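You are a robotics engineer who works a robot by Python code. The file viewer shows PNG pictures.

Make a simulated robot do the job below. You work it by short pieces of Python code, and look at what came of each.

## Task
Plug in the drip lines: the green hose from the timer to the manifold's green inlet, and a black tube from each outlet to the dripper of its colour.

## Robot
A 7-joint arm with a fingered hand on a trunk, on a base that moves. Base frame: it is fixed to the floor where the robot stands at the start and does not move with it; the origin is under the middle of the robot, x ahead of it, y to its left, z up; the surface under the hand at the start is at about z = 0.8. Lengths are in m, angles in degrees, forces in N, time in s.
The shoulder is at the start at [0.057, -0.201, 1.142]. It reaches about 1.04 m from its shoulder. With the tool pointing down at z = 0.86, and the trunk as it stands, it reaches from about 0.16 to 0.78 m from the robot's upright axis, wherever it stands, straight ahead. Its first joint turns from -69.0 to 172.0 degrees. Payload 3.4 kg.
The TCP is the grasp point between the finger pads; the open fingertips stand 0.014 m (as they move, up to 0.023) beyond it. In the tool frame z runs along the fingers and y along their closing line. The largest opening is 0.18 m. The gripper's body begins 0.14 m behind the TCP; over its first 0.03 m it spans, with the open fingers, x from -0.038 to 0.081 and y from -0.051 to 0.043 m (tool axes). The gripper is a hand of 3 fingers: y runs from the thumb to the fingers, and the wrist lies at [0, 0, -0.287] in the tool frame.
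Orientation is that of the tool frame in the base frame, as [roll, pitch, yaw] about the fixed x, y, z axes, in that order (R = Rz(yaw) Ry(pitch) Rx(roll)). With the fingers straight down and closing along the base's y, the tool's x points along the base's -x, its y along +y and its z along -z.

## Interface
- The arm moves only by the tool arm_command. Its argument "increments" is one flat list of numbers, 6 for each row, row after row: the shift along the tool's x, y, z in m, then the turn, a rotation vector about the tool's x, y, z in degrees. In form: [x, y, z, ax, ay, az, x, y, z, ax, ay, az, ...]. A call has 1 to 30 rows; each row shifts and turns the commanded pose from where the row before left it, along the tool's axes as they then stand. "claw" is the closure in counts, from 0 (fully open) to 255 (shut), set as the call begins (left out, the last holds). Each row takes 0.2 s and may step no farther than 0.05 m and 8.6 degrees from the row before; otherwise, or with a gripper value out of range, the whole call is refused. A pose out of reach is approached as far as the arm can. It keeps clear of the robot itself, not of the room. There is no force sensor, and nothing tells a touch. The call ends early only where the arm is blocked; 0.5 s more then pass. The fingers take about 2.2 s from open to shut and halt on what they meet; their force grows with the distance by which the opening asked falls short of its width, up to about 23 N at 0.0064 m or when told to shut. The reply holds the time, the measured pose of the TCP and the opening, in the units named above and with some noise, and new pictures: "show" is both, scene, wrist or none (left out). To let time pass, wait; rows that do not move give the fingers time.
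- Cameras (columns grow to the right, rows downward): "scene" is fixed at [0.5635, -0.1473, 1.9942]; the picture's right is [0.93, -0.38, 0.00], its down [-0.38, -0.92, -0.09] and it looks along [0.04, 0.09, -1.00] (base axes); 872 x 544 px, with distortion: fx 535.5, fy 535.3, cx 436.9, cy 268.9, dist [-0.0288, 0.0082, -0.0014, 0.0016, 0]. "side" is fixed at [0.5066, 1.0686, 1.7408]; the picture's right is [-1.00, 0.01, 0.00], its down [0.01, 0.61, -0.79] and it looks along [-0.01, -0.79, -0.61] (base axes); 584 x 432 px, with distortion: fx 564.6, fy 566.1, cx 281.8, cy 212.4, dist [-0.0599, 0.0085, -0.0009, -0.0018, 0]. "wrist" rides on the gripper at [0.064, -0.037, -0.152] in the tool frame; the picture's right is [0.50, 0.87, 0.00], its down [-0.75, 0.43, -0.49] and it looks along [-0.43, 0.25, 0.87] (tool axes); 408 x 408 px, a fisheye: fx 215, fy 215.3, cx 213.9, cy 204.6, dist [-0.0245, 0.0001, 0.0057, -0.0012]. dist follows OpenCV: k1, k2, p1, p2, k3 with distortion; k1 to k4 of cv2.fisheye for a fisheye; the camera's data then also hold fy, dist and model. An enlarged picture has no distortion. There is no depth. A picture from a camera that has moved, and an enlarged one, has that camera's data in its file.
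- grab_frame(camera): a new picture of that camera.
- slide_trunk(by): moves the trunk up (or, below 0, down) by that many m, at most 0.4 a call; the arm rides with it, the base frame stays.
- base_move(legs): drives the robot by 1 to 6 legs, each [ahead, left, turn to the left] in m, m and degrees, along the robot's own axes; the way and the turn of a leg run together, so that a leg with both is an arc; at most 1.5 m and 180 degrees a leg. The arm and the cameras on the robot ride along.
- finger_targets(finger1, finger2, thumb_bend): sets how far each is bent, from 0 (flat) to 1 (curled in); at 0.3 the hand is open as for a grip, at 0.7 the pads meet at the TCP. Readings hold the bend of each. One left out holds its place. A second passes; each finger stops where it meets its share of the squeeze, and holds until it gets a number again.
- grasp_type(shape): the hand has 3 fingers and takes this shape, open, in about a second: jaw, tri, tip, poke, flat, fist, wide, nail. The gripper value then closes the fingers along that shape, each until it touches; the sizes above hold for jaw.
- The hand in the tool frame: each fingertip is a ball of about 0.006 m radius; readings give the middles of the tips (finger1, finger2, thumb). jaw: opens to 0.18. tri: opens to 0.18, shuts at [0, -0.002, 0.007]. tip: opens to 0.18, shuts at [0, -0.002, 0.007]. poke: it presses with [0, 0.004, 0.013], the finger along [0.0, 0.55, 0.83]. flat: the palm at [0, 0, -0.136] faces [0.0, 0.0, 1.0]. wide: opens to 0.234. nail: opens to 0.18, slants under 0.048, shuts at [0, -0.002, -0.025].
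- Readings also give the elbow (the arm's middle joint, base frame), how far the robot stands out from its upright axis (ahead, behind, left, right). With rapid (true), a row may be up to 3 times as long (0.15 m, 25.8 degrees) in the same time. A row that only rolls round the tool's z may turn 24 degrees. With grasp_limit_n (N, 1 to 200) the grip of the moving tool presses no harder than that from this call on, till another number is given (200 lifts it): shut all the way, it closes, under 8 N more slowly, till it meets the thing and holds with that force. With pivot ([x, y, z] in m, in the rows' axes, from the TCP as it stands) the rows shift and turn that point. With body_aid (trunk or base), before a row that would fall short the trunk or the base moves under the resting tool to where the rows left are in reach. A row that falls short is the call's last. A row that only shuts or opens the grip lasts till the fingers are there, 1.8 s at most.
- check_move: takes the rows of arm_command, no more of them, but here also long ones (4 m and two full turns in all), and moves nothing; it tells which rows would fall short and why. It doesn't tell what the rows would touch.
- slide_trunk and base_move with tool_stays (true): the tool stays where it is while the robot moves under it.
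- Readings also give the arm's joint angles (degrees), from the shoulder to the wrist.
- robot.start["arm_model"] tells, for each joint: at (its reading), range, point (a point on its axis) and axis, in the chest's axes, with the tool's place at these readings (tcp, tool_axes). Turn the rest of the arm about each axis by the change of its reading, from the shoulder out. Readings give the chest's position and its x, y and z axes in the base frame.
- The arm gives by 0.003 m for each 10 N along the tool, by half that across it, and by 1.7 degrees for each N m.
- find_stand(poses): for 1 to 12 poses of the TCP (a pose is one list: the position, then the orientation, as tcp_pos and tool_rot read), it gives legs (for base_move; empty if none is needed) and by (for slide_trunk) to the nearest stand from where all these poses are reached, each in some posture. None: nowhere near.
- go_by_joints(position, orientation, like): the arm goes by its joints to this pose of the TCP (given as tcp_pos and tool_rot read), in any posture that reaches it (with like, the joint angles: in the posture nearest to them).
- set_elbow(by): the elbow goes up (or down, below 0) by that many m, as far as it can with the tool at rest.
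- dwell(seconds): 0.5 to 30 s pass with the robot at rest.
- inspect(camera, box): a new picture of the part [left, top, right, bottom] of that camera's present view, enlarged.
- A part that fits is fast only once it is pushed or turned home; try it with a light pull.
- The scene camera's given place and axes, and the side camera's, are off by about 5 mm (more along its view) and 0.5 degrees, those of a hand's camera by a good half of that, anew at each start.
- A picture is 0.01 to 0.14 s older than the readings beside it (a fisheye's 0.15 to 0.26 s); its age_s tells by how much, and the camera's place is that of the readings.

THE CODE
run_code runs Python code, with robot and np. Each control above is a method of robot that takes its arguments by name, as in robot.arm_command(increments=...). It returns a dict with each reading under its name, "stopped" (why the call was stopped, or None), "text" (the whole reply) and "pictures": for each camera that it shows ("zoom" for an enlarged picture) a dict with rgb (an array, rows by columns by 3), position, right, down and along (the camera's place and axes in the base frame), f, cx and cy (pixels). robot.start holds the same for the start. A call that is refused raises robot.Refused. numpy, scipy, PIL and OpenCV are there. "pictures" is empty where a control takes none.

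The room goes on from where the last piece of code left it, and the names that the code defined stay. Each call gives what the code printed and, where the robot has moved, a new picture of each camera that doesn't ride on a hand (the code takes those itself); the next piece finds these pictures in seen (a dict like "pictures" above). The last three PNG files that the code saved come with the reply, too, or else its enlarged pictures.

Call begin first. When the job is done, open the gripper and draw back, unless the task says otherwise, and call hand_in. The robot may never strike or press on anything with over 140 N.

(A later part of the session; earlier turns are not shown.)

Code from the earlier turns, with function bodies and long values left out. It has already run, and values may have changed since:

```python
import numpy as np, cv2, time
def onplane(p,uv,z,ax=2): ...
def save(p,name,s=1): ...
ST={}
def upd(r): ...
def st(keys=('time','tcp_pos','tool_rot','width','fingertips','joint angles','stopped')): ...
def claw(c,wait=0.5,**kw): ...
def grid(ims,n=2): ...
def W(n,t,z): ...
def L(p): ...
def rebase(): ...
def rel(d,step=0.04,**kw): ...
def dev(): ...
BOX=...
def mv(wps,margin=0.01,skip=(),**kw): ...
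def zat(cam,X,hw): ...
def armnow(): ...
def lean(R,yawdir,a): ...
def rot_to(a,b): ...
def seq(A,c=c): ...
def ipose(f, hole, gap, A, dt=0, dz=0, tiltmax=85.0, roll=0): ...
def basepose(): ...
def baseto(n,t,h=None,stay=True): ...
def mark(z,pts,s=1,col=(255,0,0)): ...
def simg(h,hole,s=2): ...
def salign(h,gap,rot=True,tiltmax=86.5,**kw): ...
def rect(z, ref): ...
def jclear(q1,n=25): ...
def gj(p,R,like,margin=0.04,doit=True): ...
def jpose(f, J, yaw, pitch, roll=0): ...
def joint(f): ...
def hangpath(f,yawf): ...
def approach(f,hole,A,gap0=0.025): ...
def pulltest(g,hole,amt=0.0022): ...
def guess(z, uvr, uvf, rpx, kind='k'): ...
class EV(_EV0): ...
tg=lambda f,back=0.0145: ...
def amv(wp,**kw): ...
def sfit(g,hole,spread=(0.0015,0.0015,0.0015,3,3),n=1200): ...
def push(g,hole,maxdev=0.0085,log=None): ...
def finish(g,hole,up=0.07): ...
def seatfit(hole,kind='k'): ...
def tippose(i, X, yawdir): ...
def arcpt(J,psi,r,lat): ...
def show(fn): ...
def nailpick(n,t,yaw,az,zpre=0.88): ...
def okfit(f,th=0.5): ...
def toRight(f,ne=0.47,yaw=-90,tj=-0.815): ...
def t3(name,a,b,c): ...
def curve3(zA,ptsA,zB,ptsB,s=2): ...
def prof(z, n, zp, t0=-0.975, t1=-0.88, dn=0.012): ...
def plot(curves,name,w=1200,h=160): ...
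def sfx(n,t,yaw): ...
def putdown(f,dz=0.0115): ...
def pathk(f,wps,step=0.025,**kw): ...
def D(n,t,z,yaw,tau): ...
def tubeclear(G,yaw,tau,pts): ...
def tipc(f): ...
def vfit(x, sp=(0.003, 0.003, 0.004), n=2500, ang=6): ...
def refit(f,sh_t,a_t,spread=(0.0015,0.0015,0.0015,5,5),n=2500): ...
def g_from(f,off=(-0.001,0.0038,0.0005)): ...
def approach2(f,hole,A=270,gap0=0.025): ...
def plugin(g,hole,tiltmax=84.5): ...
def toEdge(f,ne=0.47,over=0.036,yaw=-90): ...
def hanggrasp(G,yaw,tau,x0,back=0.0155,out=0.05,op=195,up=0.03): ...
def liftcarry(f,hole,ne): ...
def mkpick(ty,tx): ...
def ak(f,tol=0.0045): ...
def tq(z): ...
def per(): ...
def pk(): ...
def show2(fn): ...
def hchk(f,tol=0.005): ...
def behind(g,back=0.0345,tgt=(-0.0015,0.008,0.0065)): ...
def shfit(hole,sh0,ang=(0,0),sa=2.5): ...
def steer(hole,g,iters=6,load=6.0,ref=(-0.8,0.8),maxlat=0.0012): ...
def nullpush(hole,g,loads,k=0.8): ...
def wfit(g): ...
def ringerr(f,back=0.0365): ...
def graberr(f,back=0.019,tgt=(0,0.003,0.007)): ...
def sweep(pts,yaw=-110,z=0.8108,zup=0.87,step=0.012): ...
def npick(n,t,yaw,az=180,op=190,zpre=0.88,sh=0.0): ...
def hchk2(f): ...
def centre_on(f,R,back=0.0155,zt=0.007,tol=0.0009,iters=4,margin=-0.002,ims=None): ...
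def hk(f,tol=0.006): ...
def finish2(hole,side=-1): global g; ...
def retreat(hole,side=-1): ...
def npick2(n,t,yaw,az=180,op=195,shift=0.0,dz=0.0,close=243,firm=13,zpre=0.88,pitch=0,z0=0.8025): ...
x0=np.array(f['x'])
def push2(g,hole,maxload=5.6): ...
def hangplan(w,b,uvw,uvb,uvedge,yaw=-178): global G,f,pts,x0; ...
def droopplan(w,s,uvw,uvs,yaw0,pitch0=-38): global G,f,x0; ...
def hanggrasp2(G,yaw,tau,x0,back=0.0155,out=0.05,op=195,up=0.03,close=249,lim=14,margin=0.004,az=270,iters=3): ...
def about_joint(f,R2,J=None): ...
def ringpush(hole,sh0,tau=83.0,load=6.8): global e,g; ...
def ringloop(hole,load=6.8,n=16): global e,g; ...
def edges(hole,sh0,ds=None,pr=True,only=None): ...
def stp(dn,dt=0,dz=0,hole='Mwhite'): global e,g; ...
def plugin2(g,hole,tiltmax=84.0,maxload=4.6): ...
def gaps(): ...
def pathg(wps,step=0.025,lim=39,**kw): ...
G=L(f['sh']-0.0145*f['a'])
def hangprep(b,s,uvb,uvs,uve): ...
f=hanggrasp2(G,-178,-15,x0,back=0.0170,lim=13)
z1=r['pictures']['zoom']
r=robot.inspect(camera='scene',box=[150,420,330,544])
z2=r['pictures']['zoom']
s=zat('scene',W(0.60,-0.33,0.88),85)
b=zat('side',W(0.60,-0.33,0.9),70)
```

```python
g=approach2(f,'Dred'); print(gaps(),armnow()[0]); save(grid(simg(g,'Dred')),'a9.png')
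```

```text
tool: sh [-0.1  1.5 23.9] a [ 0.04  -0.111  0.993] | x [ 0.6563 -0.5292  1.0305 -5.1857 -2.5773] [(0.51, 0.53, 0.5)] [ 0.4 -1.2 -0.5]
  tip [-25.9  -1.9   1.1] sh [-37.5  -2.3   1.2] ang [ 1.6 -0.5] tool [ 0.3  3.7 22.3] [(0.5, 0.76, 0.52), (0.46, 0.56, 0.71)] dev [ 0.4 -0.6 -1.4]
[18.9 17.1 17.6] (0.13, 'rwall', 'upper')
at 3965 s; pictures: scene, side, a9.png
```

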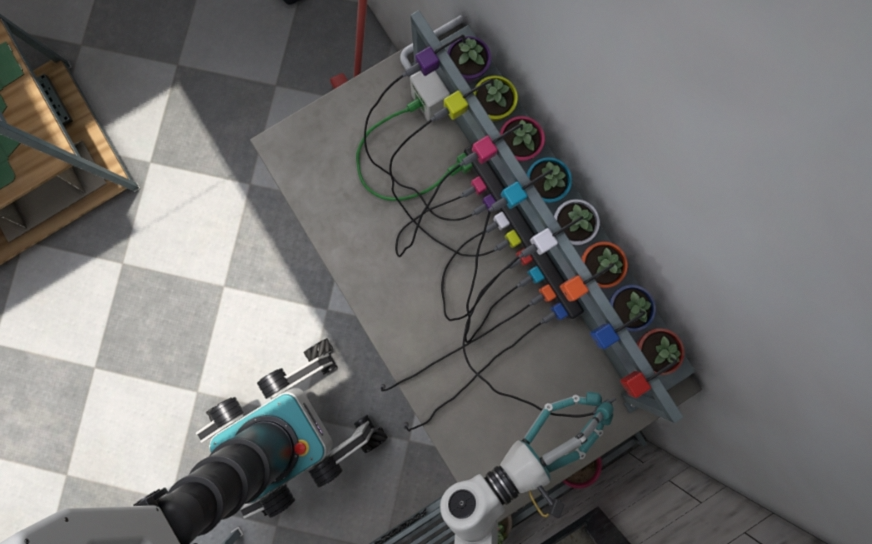

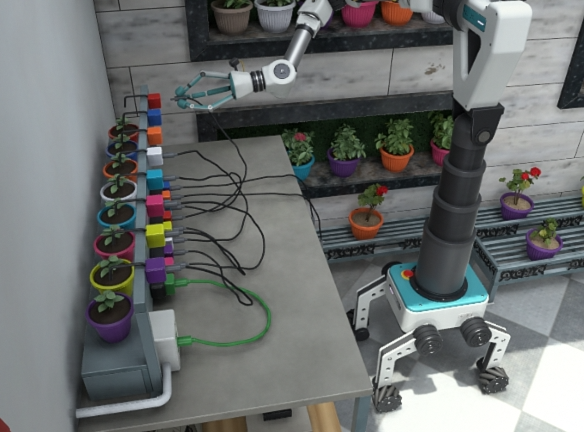

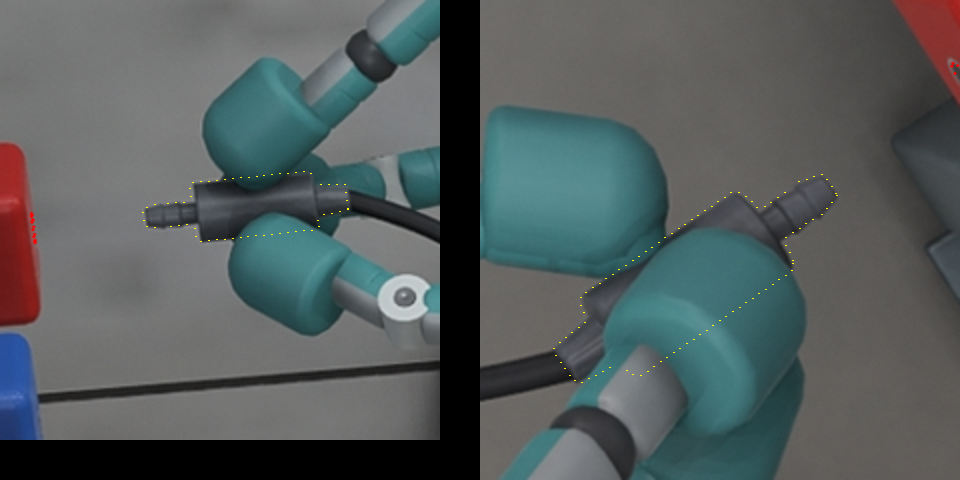

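```python
g=plugin2(g,'Dred',tiltmax=88); print(gaps(),armnow()[0])
```

```text
tip [-11.6   1.    0.5] sh [-23.2   1.1   0.2] ang [-0.5  1.1] tool [-0.4  4.1 22.6] [(0.52, 0.73, 0.55), (0.4, 0.52, 0.68)] dev [ 0.6 -0.2 -0.7]
  tip [-2.2 -0.3 -0.1] sh [-13.8  -0.1  -0.2] ang [-0.8  0.2] tool [ 0.9  5.  23.2] [(0.54, 0.69, 0.55), (0.37, 0.52, 0.68)] dev [0.9 0.8 0.2]
  tip [ 0.3 -0.6 -0.9] sh [-11.3  -0.5  -1. ] ang [-0.8  0.5] tool [ 0.9  4.1 23.7] [(0.55, 0.71, 0.56), (0.35, 0.52, 0.65)] dev [ 0.3  0.3 -1.5]
  tip [ 2.1 -0.2  0.9] sh [-9.5  0.   0.6] ang [-0.8  1.5] tool [ 0.1  4.4 22.5] [(0.5, 0.68, 0.56), (0.36, 0.51, 0.68)] dev [ 0.9 -0.4 -0.3]
  tip [2.6 0.1 0.8] sh [-9.   0.5  0.5] ang [-1.8  1.3] tool [ 0.2  5.2 22.8] [(0.48, 0.66, 0.53), (0.33, 0.53, 0.65)] dev [-1.1  0.4  0.5]
  tip [ 5.1 -0.3  0.4] sh [-6.5  0.   0.2] ang [-1.5  1.2] tool [ 0.7  6.2 22.3] [(0.46, 0.67, 0.53), (0.35, 0.53, 0.65)] dev [-0.2  1.1  1.3]
  tip [ 5.6 -1.   0.3] sh [-5.9 -0.5 -0. ] ang [-2.3  1.7] tool [ 0.1  5.7 23.3] [(0.46, 0.68, 0.56), (0.31, 0.53, 0.61)] dev [-2.9  0.3  0.6]
  tip [ 6.6 -0.9  0.3] sh [-5.  -0.3 -0. ] ang [-3.1  1.7] tool [ 0.9  4.8 23.3] [(0.44, 0.65, 0.59), (0.27, 0.5, 0.6)] dev [-4.3  1.3 -0.6]
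  tip [ 7.3 -1.   0.6] sh [-4.2 -0.6  0.4] ang [-2.3  1.2] tool [ 1.2  4.8 21.8] [(0.42, 0.66, 0.55), (0.31, 0.53, 0.64)] dev [-3.5  1.7 -0.7]
  tip [ 7.9 -0.3  0.8] sh [-3.7 -0.1  0.5] ang [-1.2  1.3] tool [ 0.4  5.7 21.1] [(0.41, 0.67, 0.5), (0.32, 0.54, 0.62)] dev [-3.5  1.5  0.3]
  tip [11.9 -1.1  0.3] sh [ 0.3 -0.8 -0.1] ang [-1.1  2.2] tool [ 0.4  5.2 22.4] [(0.4, 0.6, 0.59), (0.35, 0.53, 0.66)] dev [-2.2  0.9 -0.6]
[18.1 16.7 17.7] (0.155, 'rwall', 'upper')
at 4000 s; pictures: scene, side, a.png
```

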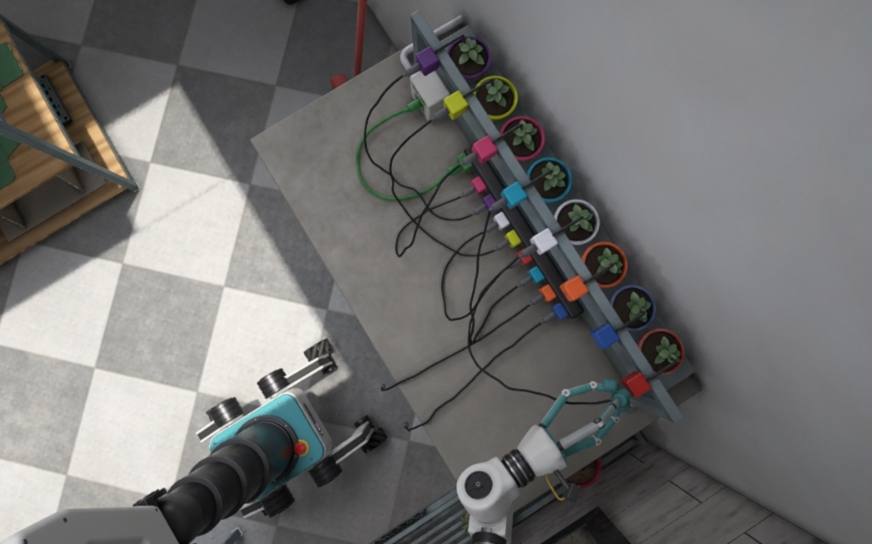

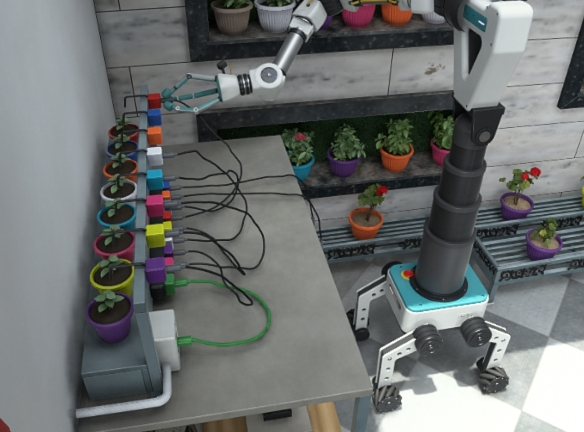

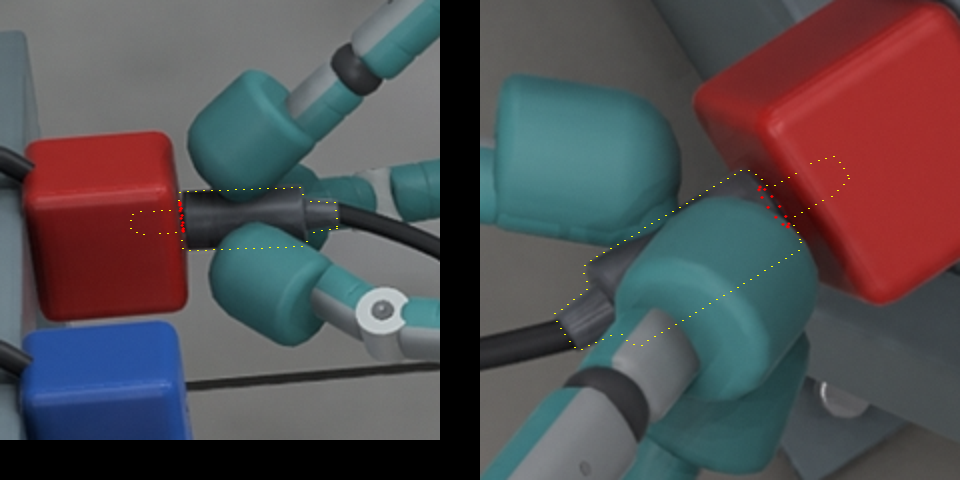

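```python
rel((0.002,0,0),step=0.005,free=False); upd(robot.dwell(seconds=0.5)); print(dev())
finish2('Dred',side=0)
```

```text
[-3.5 -0.4  0.2]
  tip [12.6 -0.2 -0. ] sh [ 1.  -0.3  0. ] ang [ 0.5 -0.3] tool [-2.4  5.5 22.6] [(0.43, 0.78, 0.59), (0.41, 0.65, 0.73)] dev [ 0.8 -1.  -0.4]
  tip [12.3 -0.2  0.3] sh [ 0.7 -0.2  0.3] ang [0.1 0.2] tool [ 0.4  3.4 26.9] [(0.43, 0.64, 0.56), (0.38, 0.51, 0.69)] dev [ 4.7 -0.1  1.2]
seat Dred [ 0.7 -0.3  0.4] [-0.5  0. ] [(0.57, 0.86, 1.0), (0.46, 0.92, 1.0)]
at 4026 s; pictures: scene, side, 7317_zoom.png, 7324_zoom.png, 7325_zoom.png
```

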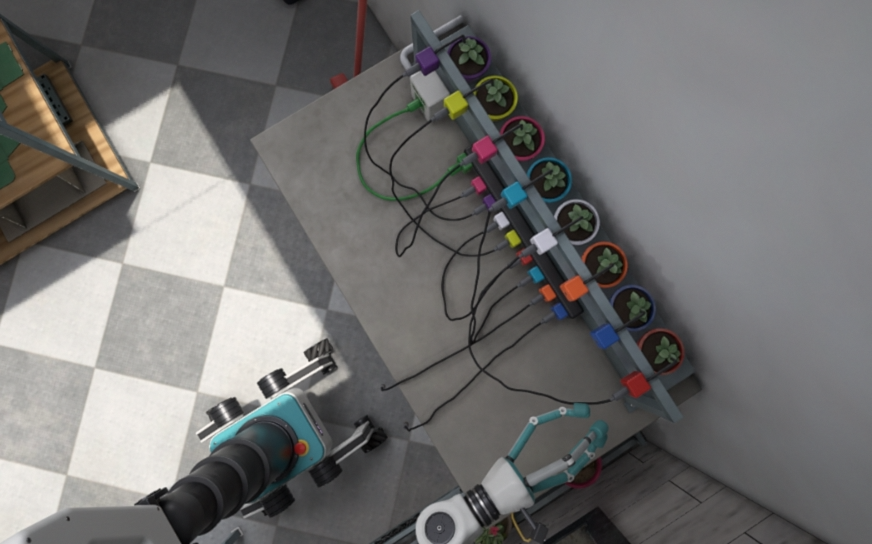

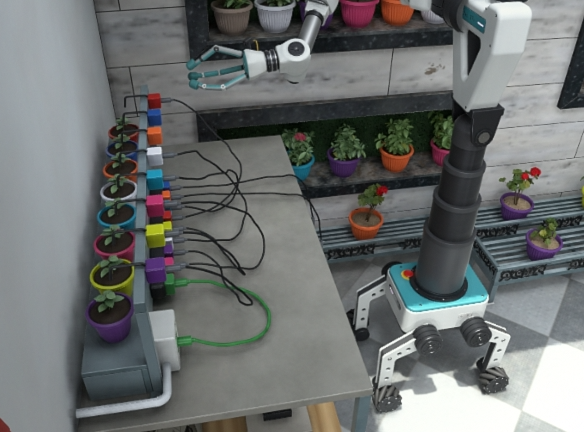

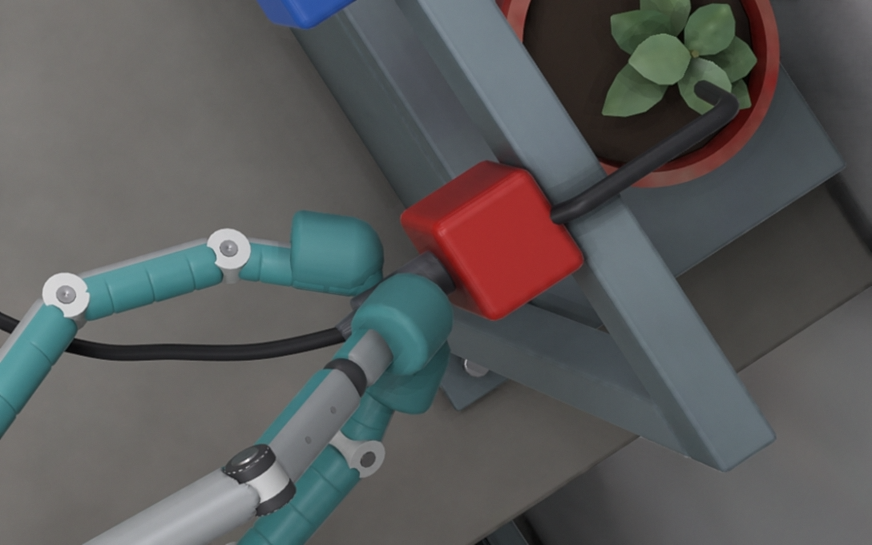

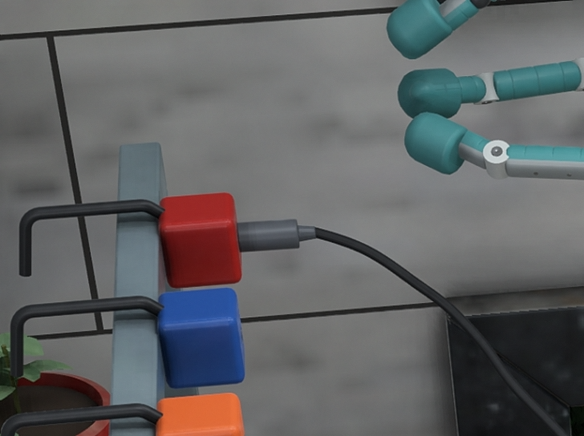

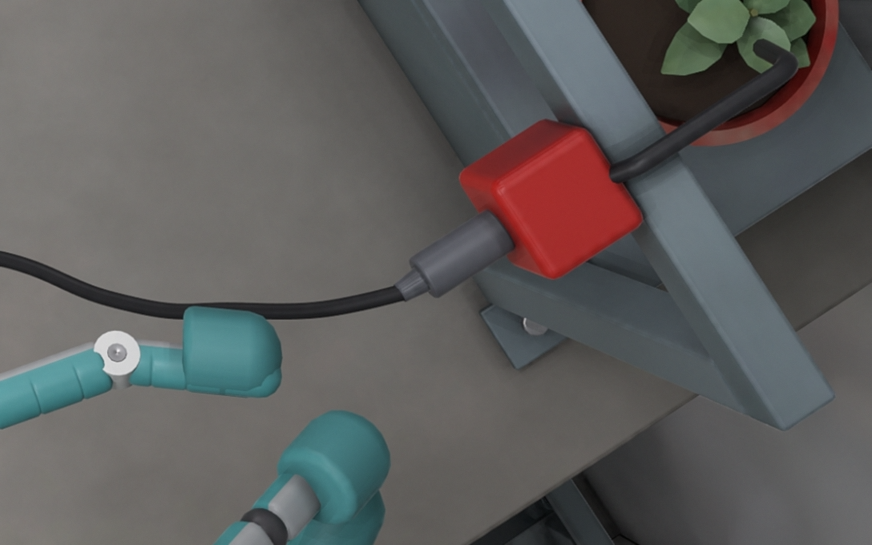

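```python
mv([D(0.58,-0.55,1.10,-15,72),D(0.50,-0.56,1.06,-55,40),D(0.42,-0.56,1.0,-100,8)])
baseto(-0.10,-0.22,0,stay=True); baseto(-0.185,-0.22,0,stay=True)
claw(190,0.8,grasp_limit_n=200)
mv([D(0.32,-0.52,0.96,-135,0),D(0.24,-0.44,0.90,-178,-10),D(0.24,-0.40,0.78,-178,-10)])
X=W(0.325,-0.38,0.64)
s=zat('scene',X,40); b=zat('side',X,40)
st(); print(armnow()[0]); save(grid([s,b]),'g27.png')
```

```text
base [-0.101 -0.219 -0.013] None tool moved [ 0.0007  0.0006 -0.0007]
 base [-0.182 -0.222  0.087] None tool moved [-0.0013 -0.0014  0.0012]
{'time': 4044.6, 'tcp_pos': [0.3049, -0.3543, 0.7873], 'tool_rot': [170.1, 0.1, 101.8], 'width': 0.0468, 'fingertips': [[0.0247, 0.015, 0.0065], [-0.0255, 0.015, 0.0079], [-0.0001, -0.0284, 0.0074]], 'joint angles': [62.1, 54.7, -104.3, 128.8, 41.5, -72.0, 83.2], 'stopped': None}
(0.189, 'rwall', 'upper')
at 4045 s; pictures: scene, side, g27.png
```

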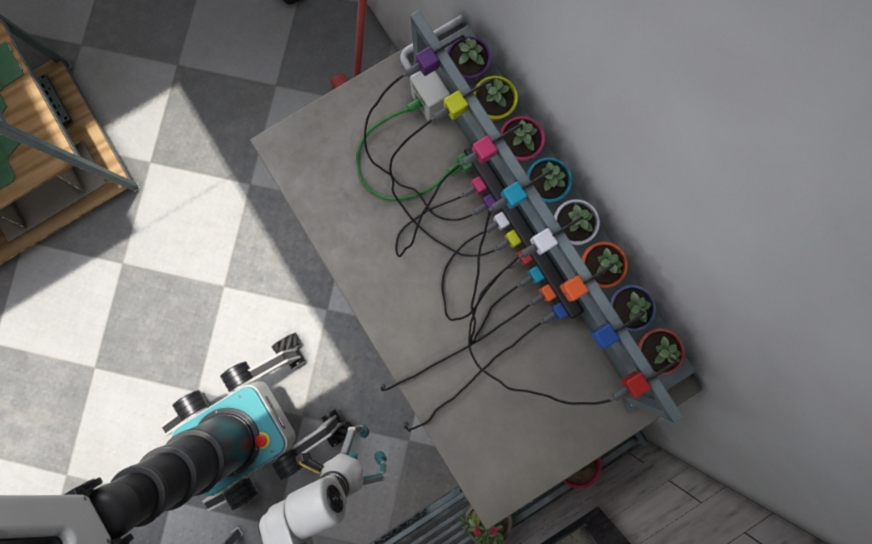

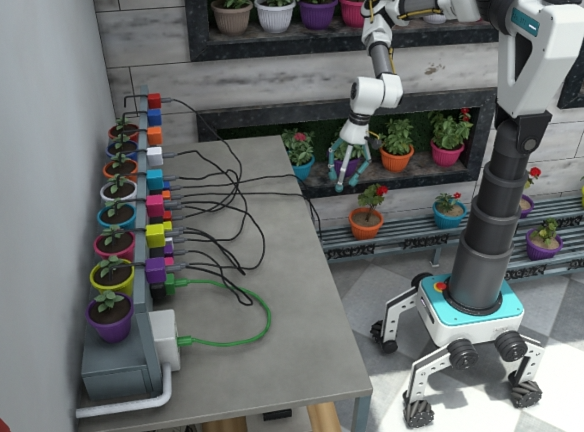

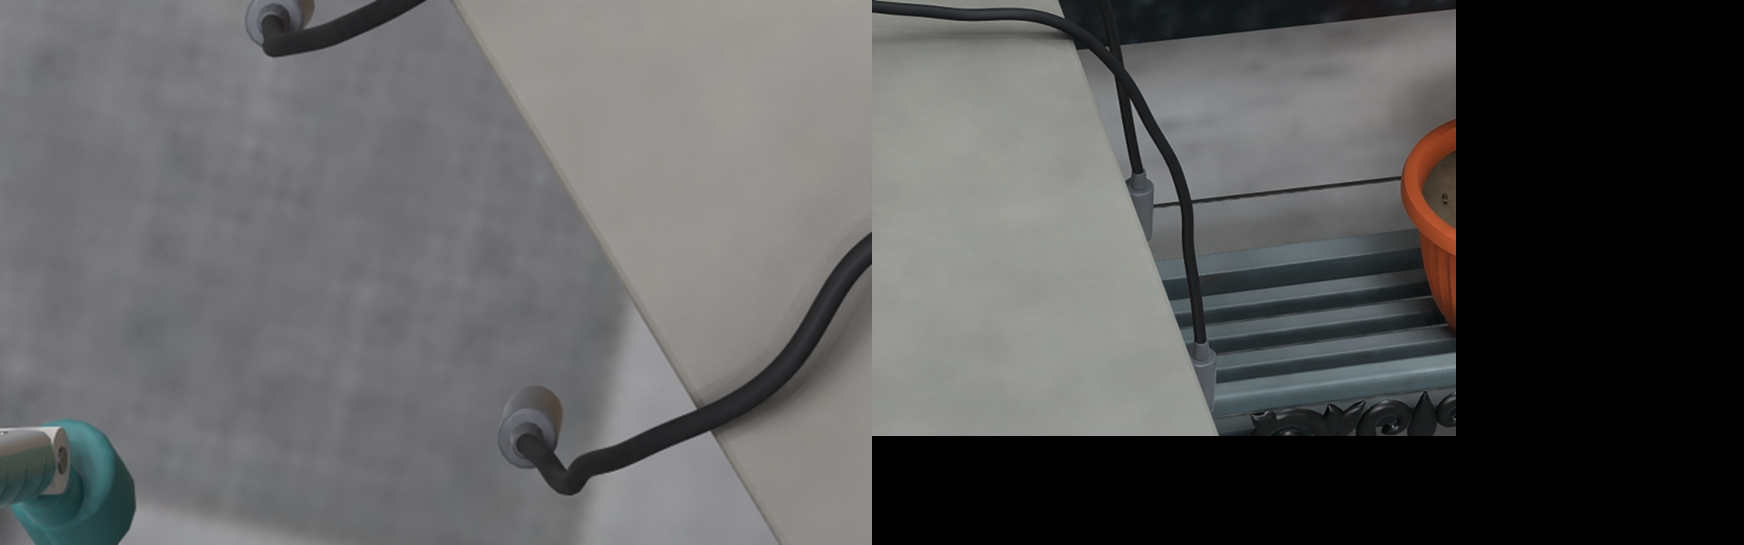

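```python
hangprep(b,s,(268,189),(527,438),(700,420))
```

```text
[ 0.3178 -0.4281  0.6268] [0.0001 0.0001]
[ 0.3179 -0.4281  0.6267] [0. 0.]
edge [ 0.376  -0.4197  0.799 ]
 tool: sh [-1.2 38.6 59. ] a [ 0.001 -0.226  0.974] | x [  0.3199  -0.4277   0.6038  47.4263 -89.8637] [(0.74, 0.93, 1.0)] [ 1.7 -0.6 -0.5]
0 -0.003 (0.0071, 'table')
-4 -0.003 (0.0188, 'table')
-8 -0.003 (0.0304, 'table')
-12 0.0 (0.0418, 'table')
-16 0.0101 (0.0531, 'table')
at 4052 s; pictures: scene, side, a.png
```

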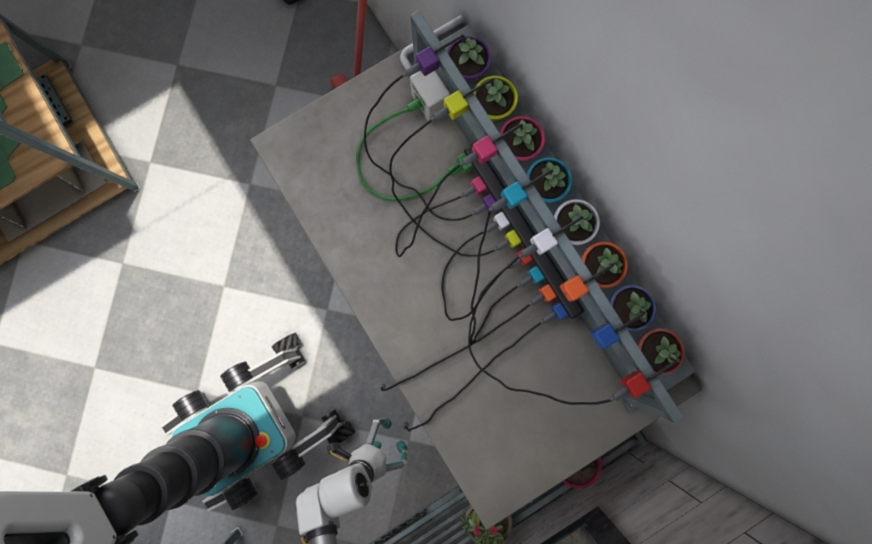

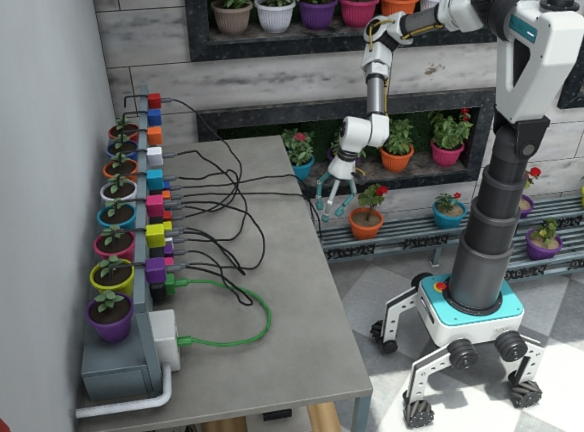

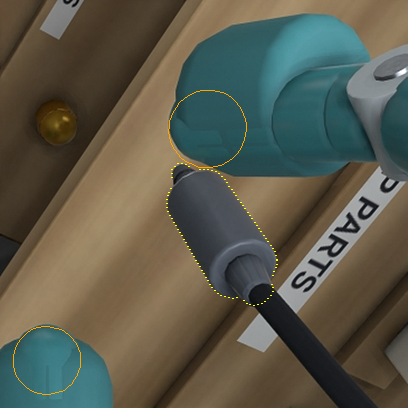

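```python
f=hanggrasp2(G,-178,-15,x0,back=0.0170,lim=13); print(gaps())
```

```text
tool: sh [ 1.8 37.7 63.7] a [-0.014 -0.256  0.967] | x [  0.3197  -0.427    0.6027 -75.8258 -89.2637] [(0.6, 0.84, 0.66)] [-0.1 -1.7 -1.9]
 tool: sh [-1.5 -4.3 42.9] a [ 0.013 -0.271  0.963] | x [  0.3202  -0.427    0.6042 134.1481 -88.8637] [(0.71, 0.91, 1.0)] [-0.1 -0.1 -2.2]
 tool: sh [ 0.7 -5.7 23.8] a [-0.007 -0.254  0.967] | x [  0.3204  -0.4256   0.6035 -30.3428 -89.6461] [(0.71, 0.87, 1.0)] [ 1.8 -0.9 -0.1]
 tool: sh [-1.9 -2.8 21.6] a [ 0.001 -0.261  0.965] | x [  0.3215  -0.4274   0.6033 140.4979 -89.814 ] [(0.72, 0.87, 1.0)] [ 1.2 -0.9 -1.9]
 tool: sh [-0.9 -4.7 24.2] a [ 0.012 -0.279  0.96 ] | x [  0.3207  -0.4263   0.602  143.579  -88.49  ] [(0.71, 0.87, 1.0)] [ 1.4 -0.4 -0.3]
  centre [-1.1  0.1  7.9]
[[0.0114, 0.0064, 0.0071], [-0.0105, 0.0054, 0.0067], [0.0002, -0.0103, 0.0077]] 0.0108
[[0.0102, 0.0071, 0.0074], [-0.0084, 0.006, 0.0074], [0.0004, -0.0074, 0.0059]] 0.0109
 tool: sh [ 0.   0.2 24.4] a [ 0.03  -0.177  0.984] | x [  0.3255  -0.4252   0.6031  24.4134 -84.7713] [(0.49, 0.53, 0.5)] [ 1.3 -0.4 -0.3]
[18.6 17.6 16.1]
at 4088 s; pictures: scene, side, hg.png
```

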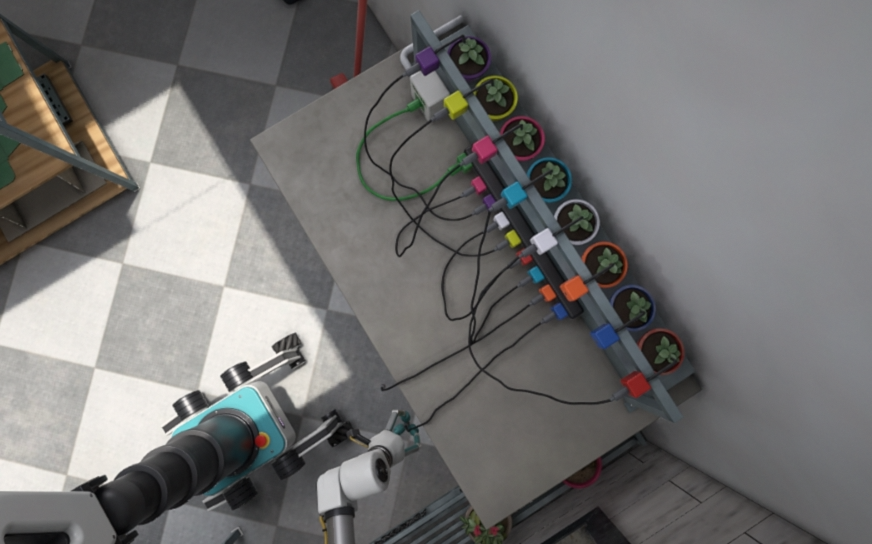

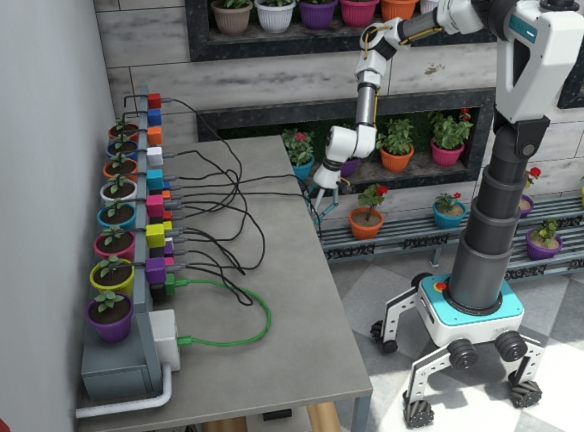

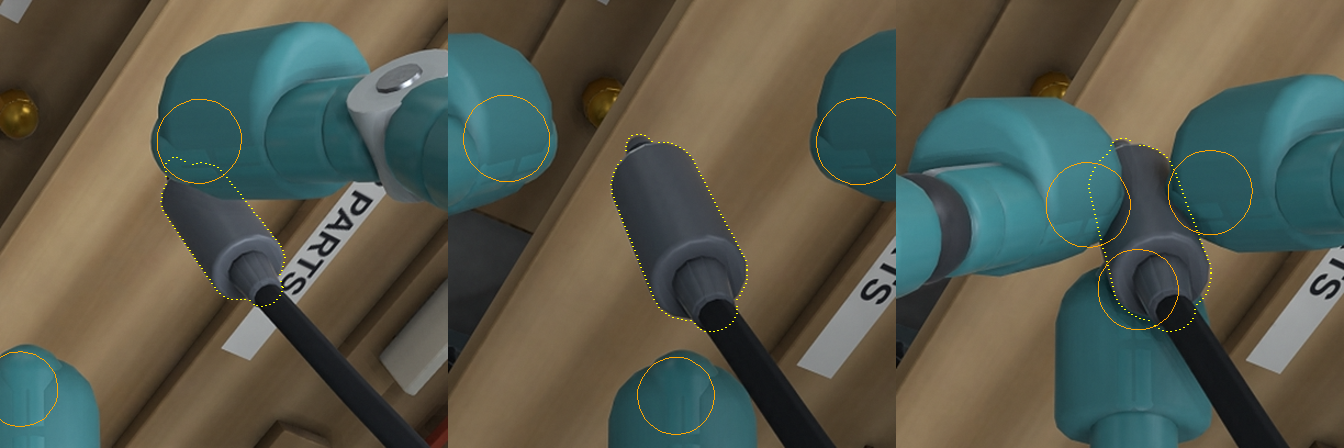

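```python
pathk(f,[D(0.305,-0.43,0.67,-178,-14),D(0.29,-0.435,0.74,-178,-12),D(0.27,-0.44,0.81,-178,-10),D(0.28,-0.45,0.89,-172,-2)],margin=0.004,step=0.02)
pathk(f,[D(0.31,-0.47,0.97,-145,18),D(0.35,-0.48,1.0,-118,40),D(0.40,-0.48,1.02,-85,58),D(0.46,-0.47,1.04,-52,70)],step=0.02); print(ST['joint angles'])
```

```text
gaps [18.6 17.6 16.1] sh [ 0.2  0.3 24.1] a [ 0.02 -0.17  0.98] (0.51, 0.54, 0.49) [-0.8 -1.8  0.7]
   gaps [18.6 17.6 16.1] sh [ 0.5  0.4 23.7] a [ 0.03 -0.14  0.99] (0.46, 0.58, 0.47) [ 0.1 -0.8  0.7]
   gaps [18.6 17.6 16.1] sh [ 0.8  0.2 23. ] a [ 0.03 -0.16  0.99] (0.48, 0.57, 0.48) [ 1.1  0.5 -0.2]
   gaps [18.7 17.9 16.1] sh [ 0.7  0.3 23. ] a [ 0.04 -0.17  0.98] (0.48, 0.56, 0.46) [-1.1 -0.3  0. ]
   gaps [18.7 17.  17. ] sh [ 0.5  0.5 22.7] a [-0.01 -0.14  0.99] (0.43, 0.63, 0.48) [-0.7  1.5  0.2]
   gaps [19.  18.1 17. ] sh [ 2.8 -1.7 21.8] a [ 0.06 -0.21  0.97] (0.41, 0.63, 0.51) [-1.4  0.1  1.1]
   gaps [19.  18.1 17. ] sh [ 1.3  0.3 21.7] a [ 0.03 -0.16  0.99] (0.43, 0.62, 0.47) [-0.5  1.2 -0.8]
   gaps [17.6 16.7 16.3] sh [ 1.3  0.1 21.8] a [ 0.06 -0.15  0.99] (0.46, 0.63, 0.46) [0.6 1.2 0.7]
[112.3, 13.6, -144.9, 115.4, 55.5, -100.4, -22.1]
at 4103 s; pictures: scene, side, k.png
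```

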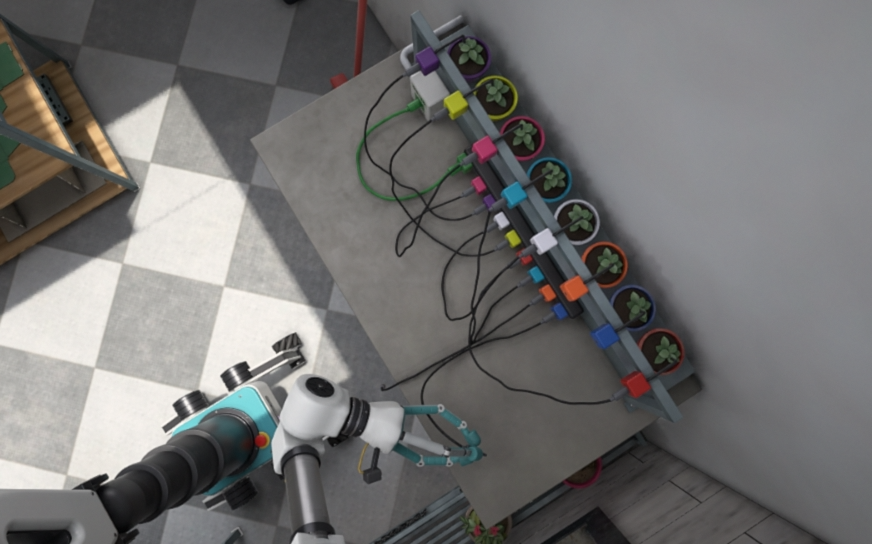

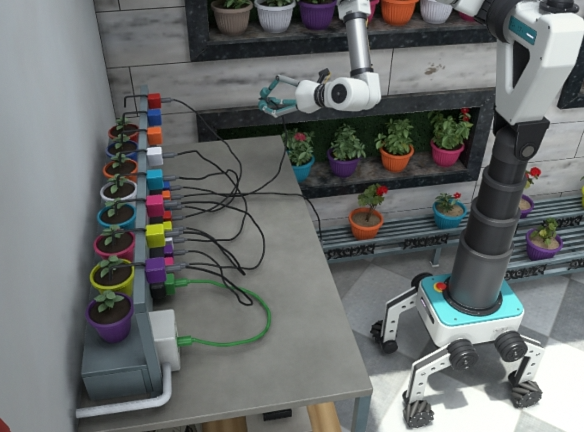

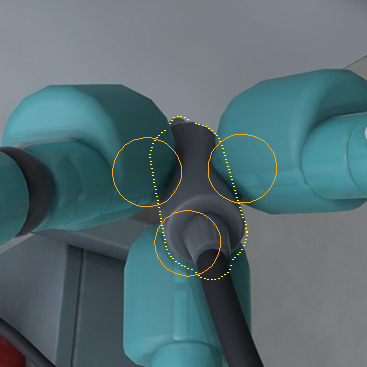

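```python
pathk(f,[D(0.52,-0.45,1.05,-25,76),D(0.575,-0.43,1.05,-10,79)],step=0.02); print(ST['joint angles'])
baseto(-0.10,-0.25,0,stay=True); print(gaps(),ST['joint angles'],armnow()[0])
pathk(f,[D(0.64,-0.426,1.04,-3,81)],step=0.015); print(ST['joint angles'],armnow()[0])
if abs(ST['joint angles'][2])>132:
    upd(robot.set_elbow(by=-0.06)); rebase(); print(ST['joint angles'],gaps(),armnow()[0])
g=approach2(f,'Dblue'); print(gaps(),armnow()[0]); save(grid(simg(g,'Dblue')),'a10.png')
```

```text
gaps [17.5 17.5 16.3] sh [ 1.5 -0.1 21.6] a [ 0.05 -0.15  0.99] (0.48, 0.63, 0.46) [ 0.  -0.3 -0.5]
   gaps [17.3 17.9 17.2] sh [ 1.  -0.2 21.9] a [ 0.04 -0.15  0.99] (0.48, 0.63, 0.44) [0.2 0.3 1.4]
[102.3, 36.3, -143.3, 108.5, -6.1, -75.8, -44.1]
 base [-0.104 -0.25  -0.213] None tool moved [-0.0003  0.0006 -0.0015]
[17.3 17.6 17. ] [98.9, 36.8, -143.0, 120.5, -8.5, -89.5, -45.2] (0.241, 'rwall', 'upper')
   gaps [17.3 16.8 16.2] sh [ 1.2  0.2 21.8] a [ 0.04 -0.13  0.99] (0.5, 0.6, 0.47) [-1.4 -1.2 -0.6]
[86.6, 44.0, -126.1, 108.1, -19.9, -71.9, -55.9] (0.207, 'rwall', 'fore')
 tool: sh [ 1.1  0.2 22. ] a [ 0.039 -0.139  0.99 ] | x [ 0.6518 -0.4286  1.037  -5.2878 -0.9367] [(0.49, 0.64, 0.47)] [-1.4 -1.2 -0.6]
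  tip [-24.8  -1.3   2.5] sh [-36.4  -1.6   2.5] ang [ 1.5 -0. ] tool [ 1.5  3.3 22.5] [(0.48, 0.68, 0.49), (0.4, 0.49, 0.61)] dev [-0.4 -0.   0.6]
[17.3 16.8 16.2] (0.209, 'rwall', 'fore')
at 4114 s; pictures: scene, side, k.png, a10.png
```

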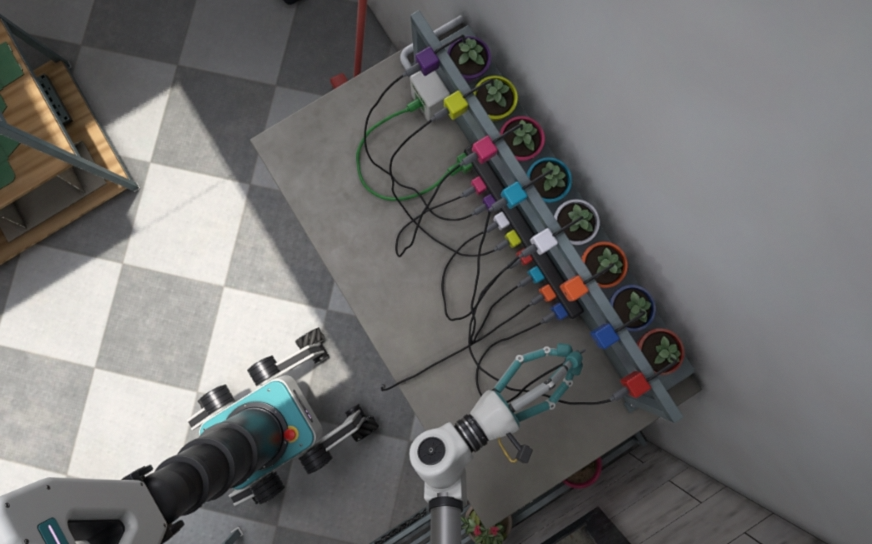

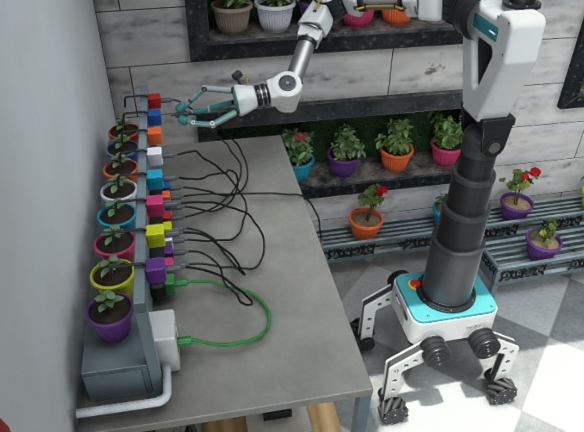

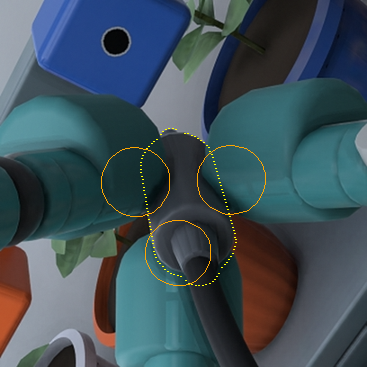

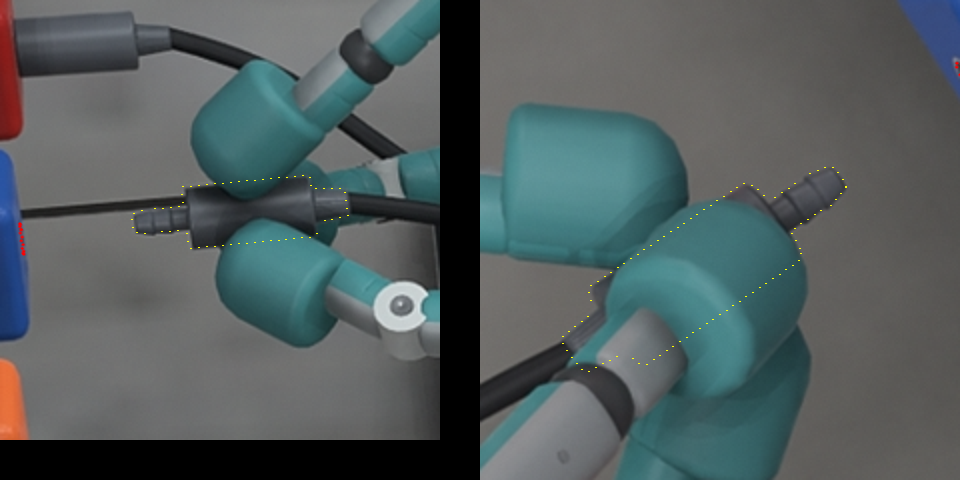

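```python
g=plugin2(g,'Dblue',tiltmax=88); print(gaps(),armnow()[0])
```

```text
tip [-11.8  -0.4  -0.3] sh [-23.4  -0.6  -0.5] ang [1.  0.9] tool [ 0.9  3.  22.8] [(0.48, 0.65, 0.54), (0.37, 0.48, 0.58)] dev [-0.5 -1.3 -0.1]
  tip [-2.9  0.4  0.4] sh [-14.5   0.1   0.2] ang [1.3 1. ] tool [ 0.5  3.  22.8] [(0.48, 0.64, 0.54), (0.37, 0.48, 0.58)] dev [-0.5 -1.3  0.3]
  tip [-0.4  0.7  0. ] sh [-12.    0.4  -0.1] ang [1.6 0.6] tool [ 0.5  4.1 22.5] [(0.48, 0.64, 0.55), (0.34, 0.47, 0.58)] dev [ 0.  -0.8  1.2]
  tip [ 1.2 -0.5  0.6] sh [-10.4  -0.8   0.6] ang [1.2 0.2] tool [ 0.8  4.2 22.4] [(0.48, 0.66, 0.48), (0.3, 0.49, 0.58)] dev [-0.8 -1.3  2. ]
  tip [ 3.3 -0.6  0.8] sh [-8.3 -0.8  0.4] ang [1.1 1.9] tool [ 0.8  3.4 22.3] [(0.43, 0.65, 0.53), (0.28, 0.49, 0.6)] dev [-1.2 -1.7  1.4]
  tip [4.3 0.2 0.9] sh [-7.3  0.1  0.3] ang [0.6 3. ] tool [ 1.2  2.1 21.6] [(0.45, 0.61, 0.57), (0.29, 0.47, 0.61)] dev [-1.9 -1.2 -0.2]
  tip [ 5.8 -0.3  0.5] sh [-5.8 -0.1  0.1] ang [-1.1  1.9] tool [ 1.9  3.3 20.3] [(0.42, 0.66, 0.52), (0.28, 0.47, 0.56)] dev [-1.1 -0.7  0.3]
  tip [ 6.3 -1.8 -0.1] sh [-5.3 -1.4 -0.5] ang [-2.1  1.7] tool [ 1.9  2.6 21.4] [(0.4, 0.66, 0.52), (0.26, 0.47, 0.53)] dev [-4.  -1.8 -1.1]
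  tip [ 7.1 -0.2  0.9] sh [-4.5  0.1  0.7] ang [-1.8  1.1] tool [ 1.3  3.4 21. ] [(0.4, 0.65, 0.52), (0.28, 0.49, 0.56)] dev [-4.  -1.4  0.1]
  tip [ 7.7 -0.2  0.3] sh [-3.9  0.1  0.1] ang [-1.7  0.8] tool [ 1.4  3.8 19.4] [(0.4, 0.67, 0.5), (0.27, 0.5, 0.56)] dev [-3.3 -0.8 -0.1]
  tip [10.3 -0.2  0.7] sh [-1.2  0.1  0.6] ang [-1.6  0.7] tool [ 1.2  3.1 21.4] [(0.4, 0.61, 0.52), (0.24, 0.48, 0.56)] dev [-4.1 -0.7 -0.1]
  tip [11.9 -0.1  0.9] sh [0.3 0.2 0.7] ang [-1.6  1.1] tool [ 2.1  2.5 22.3] [(0.41, 0.61, 0.52), (0.24, 0.48, 0.55)] dev [-5.   0.7 -0.2]
[18.  17.4 17.3] (0.209, 'table', 'fore')
at 4137 s; pictures: scene, side, a.png
```

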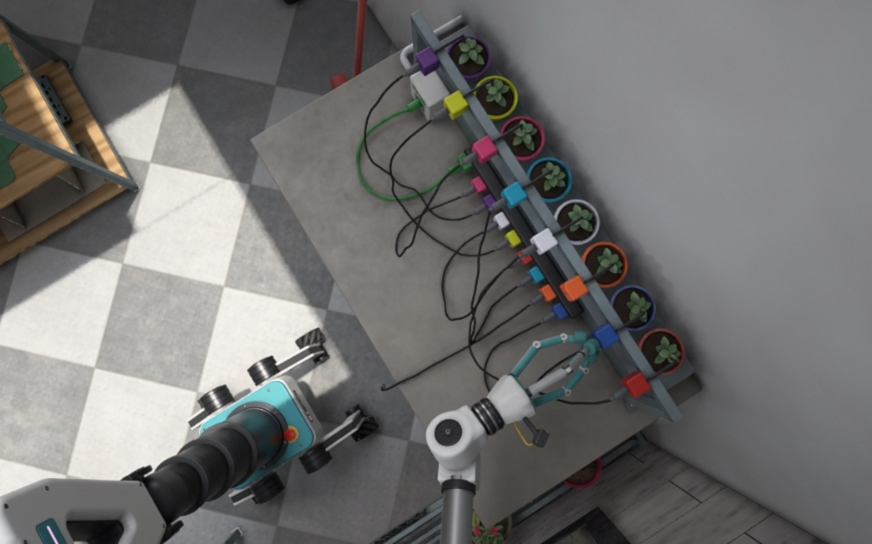

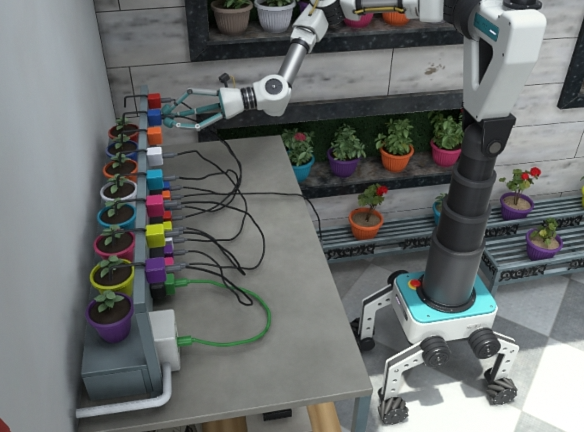

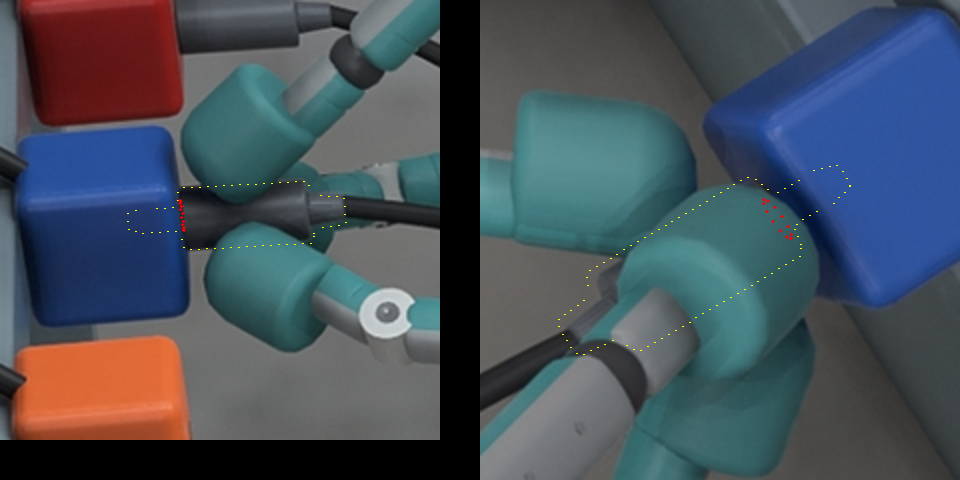

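```python
finish2('Dblue',side=0)
```

```text
tip [12.5 -0.1  0. ] sh [ 0.9 -0.1 -0.1] ang [-0.3  0.5] tool [ 0.5  3.9 23.9] [(0.42, 0.77, 0.62), (0.28, 0.49, 0.63)] dev [ 0.2 -1.7  0.7]
  tip [12.2 -0.1  0.2] sh [ 0.6 -0.1  0.2] ang [-0.  0.] tool [ 0.5  1.3 27.5] [(0.42, 0.71, 0.6), (0.3, 0.51, 0.66)] dev [ 3.3 -0.4 -0.3]
seat Dblue [ 0.8 -0.3  0.9] [ 0.2 -0.7] [(0.54, 0.86, 1.0), (0.49, 0.87, 1.0)]
at 4153 s; pictures: scene, side, 7508_zoom.png, 7515_zoom.png, 7516_zoom.png
```

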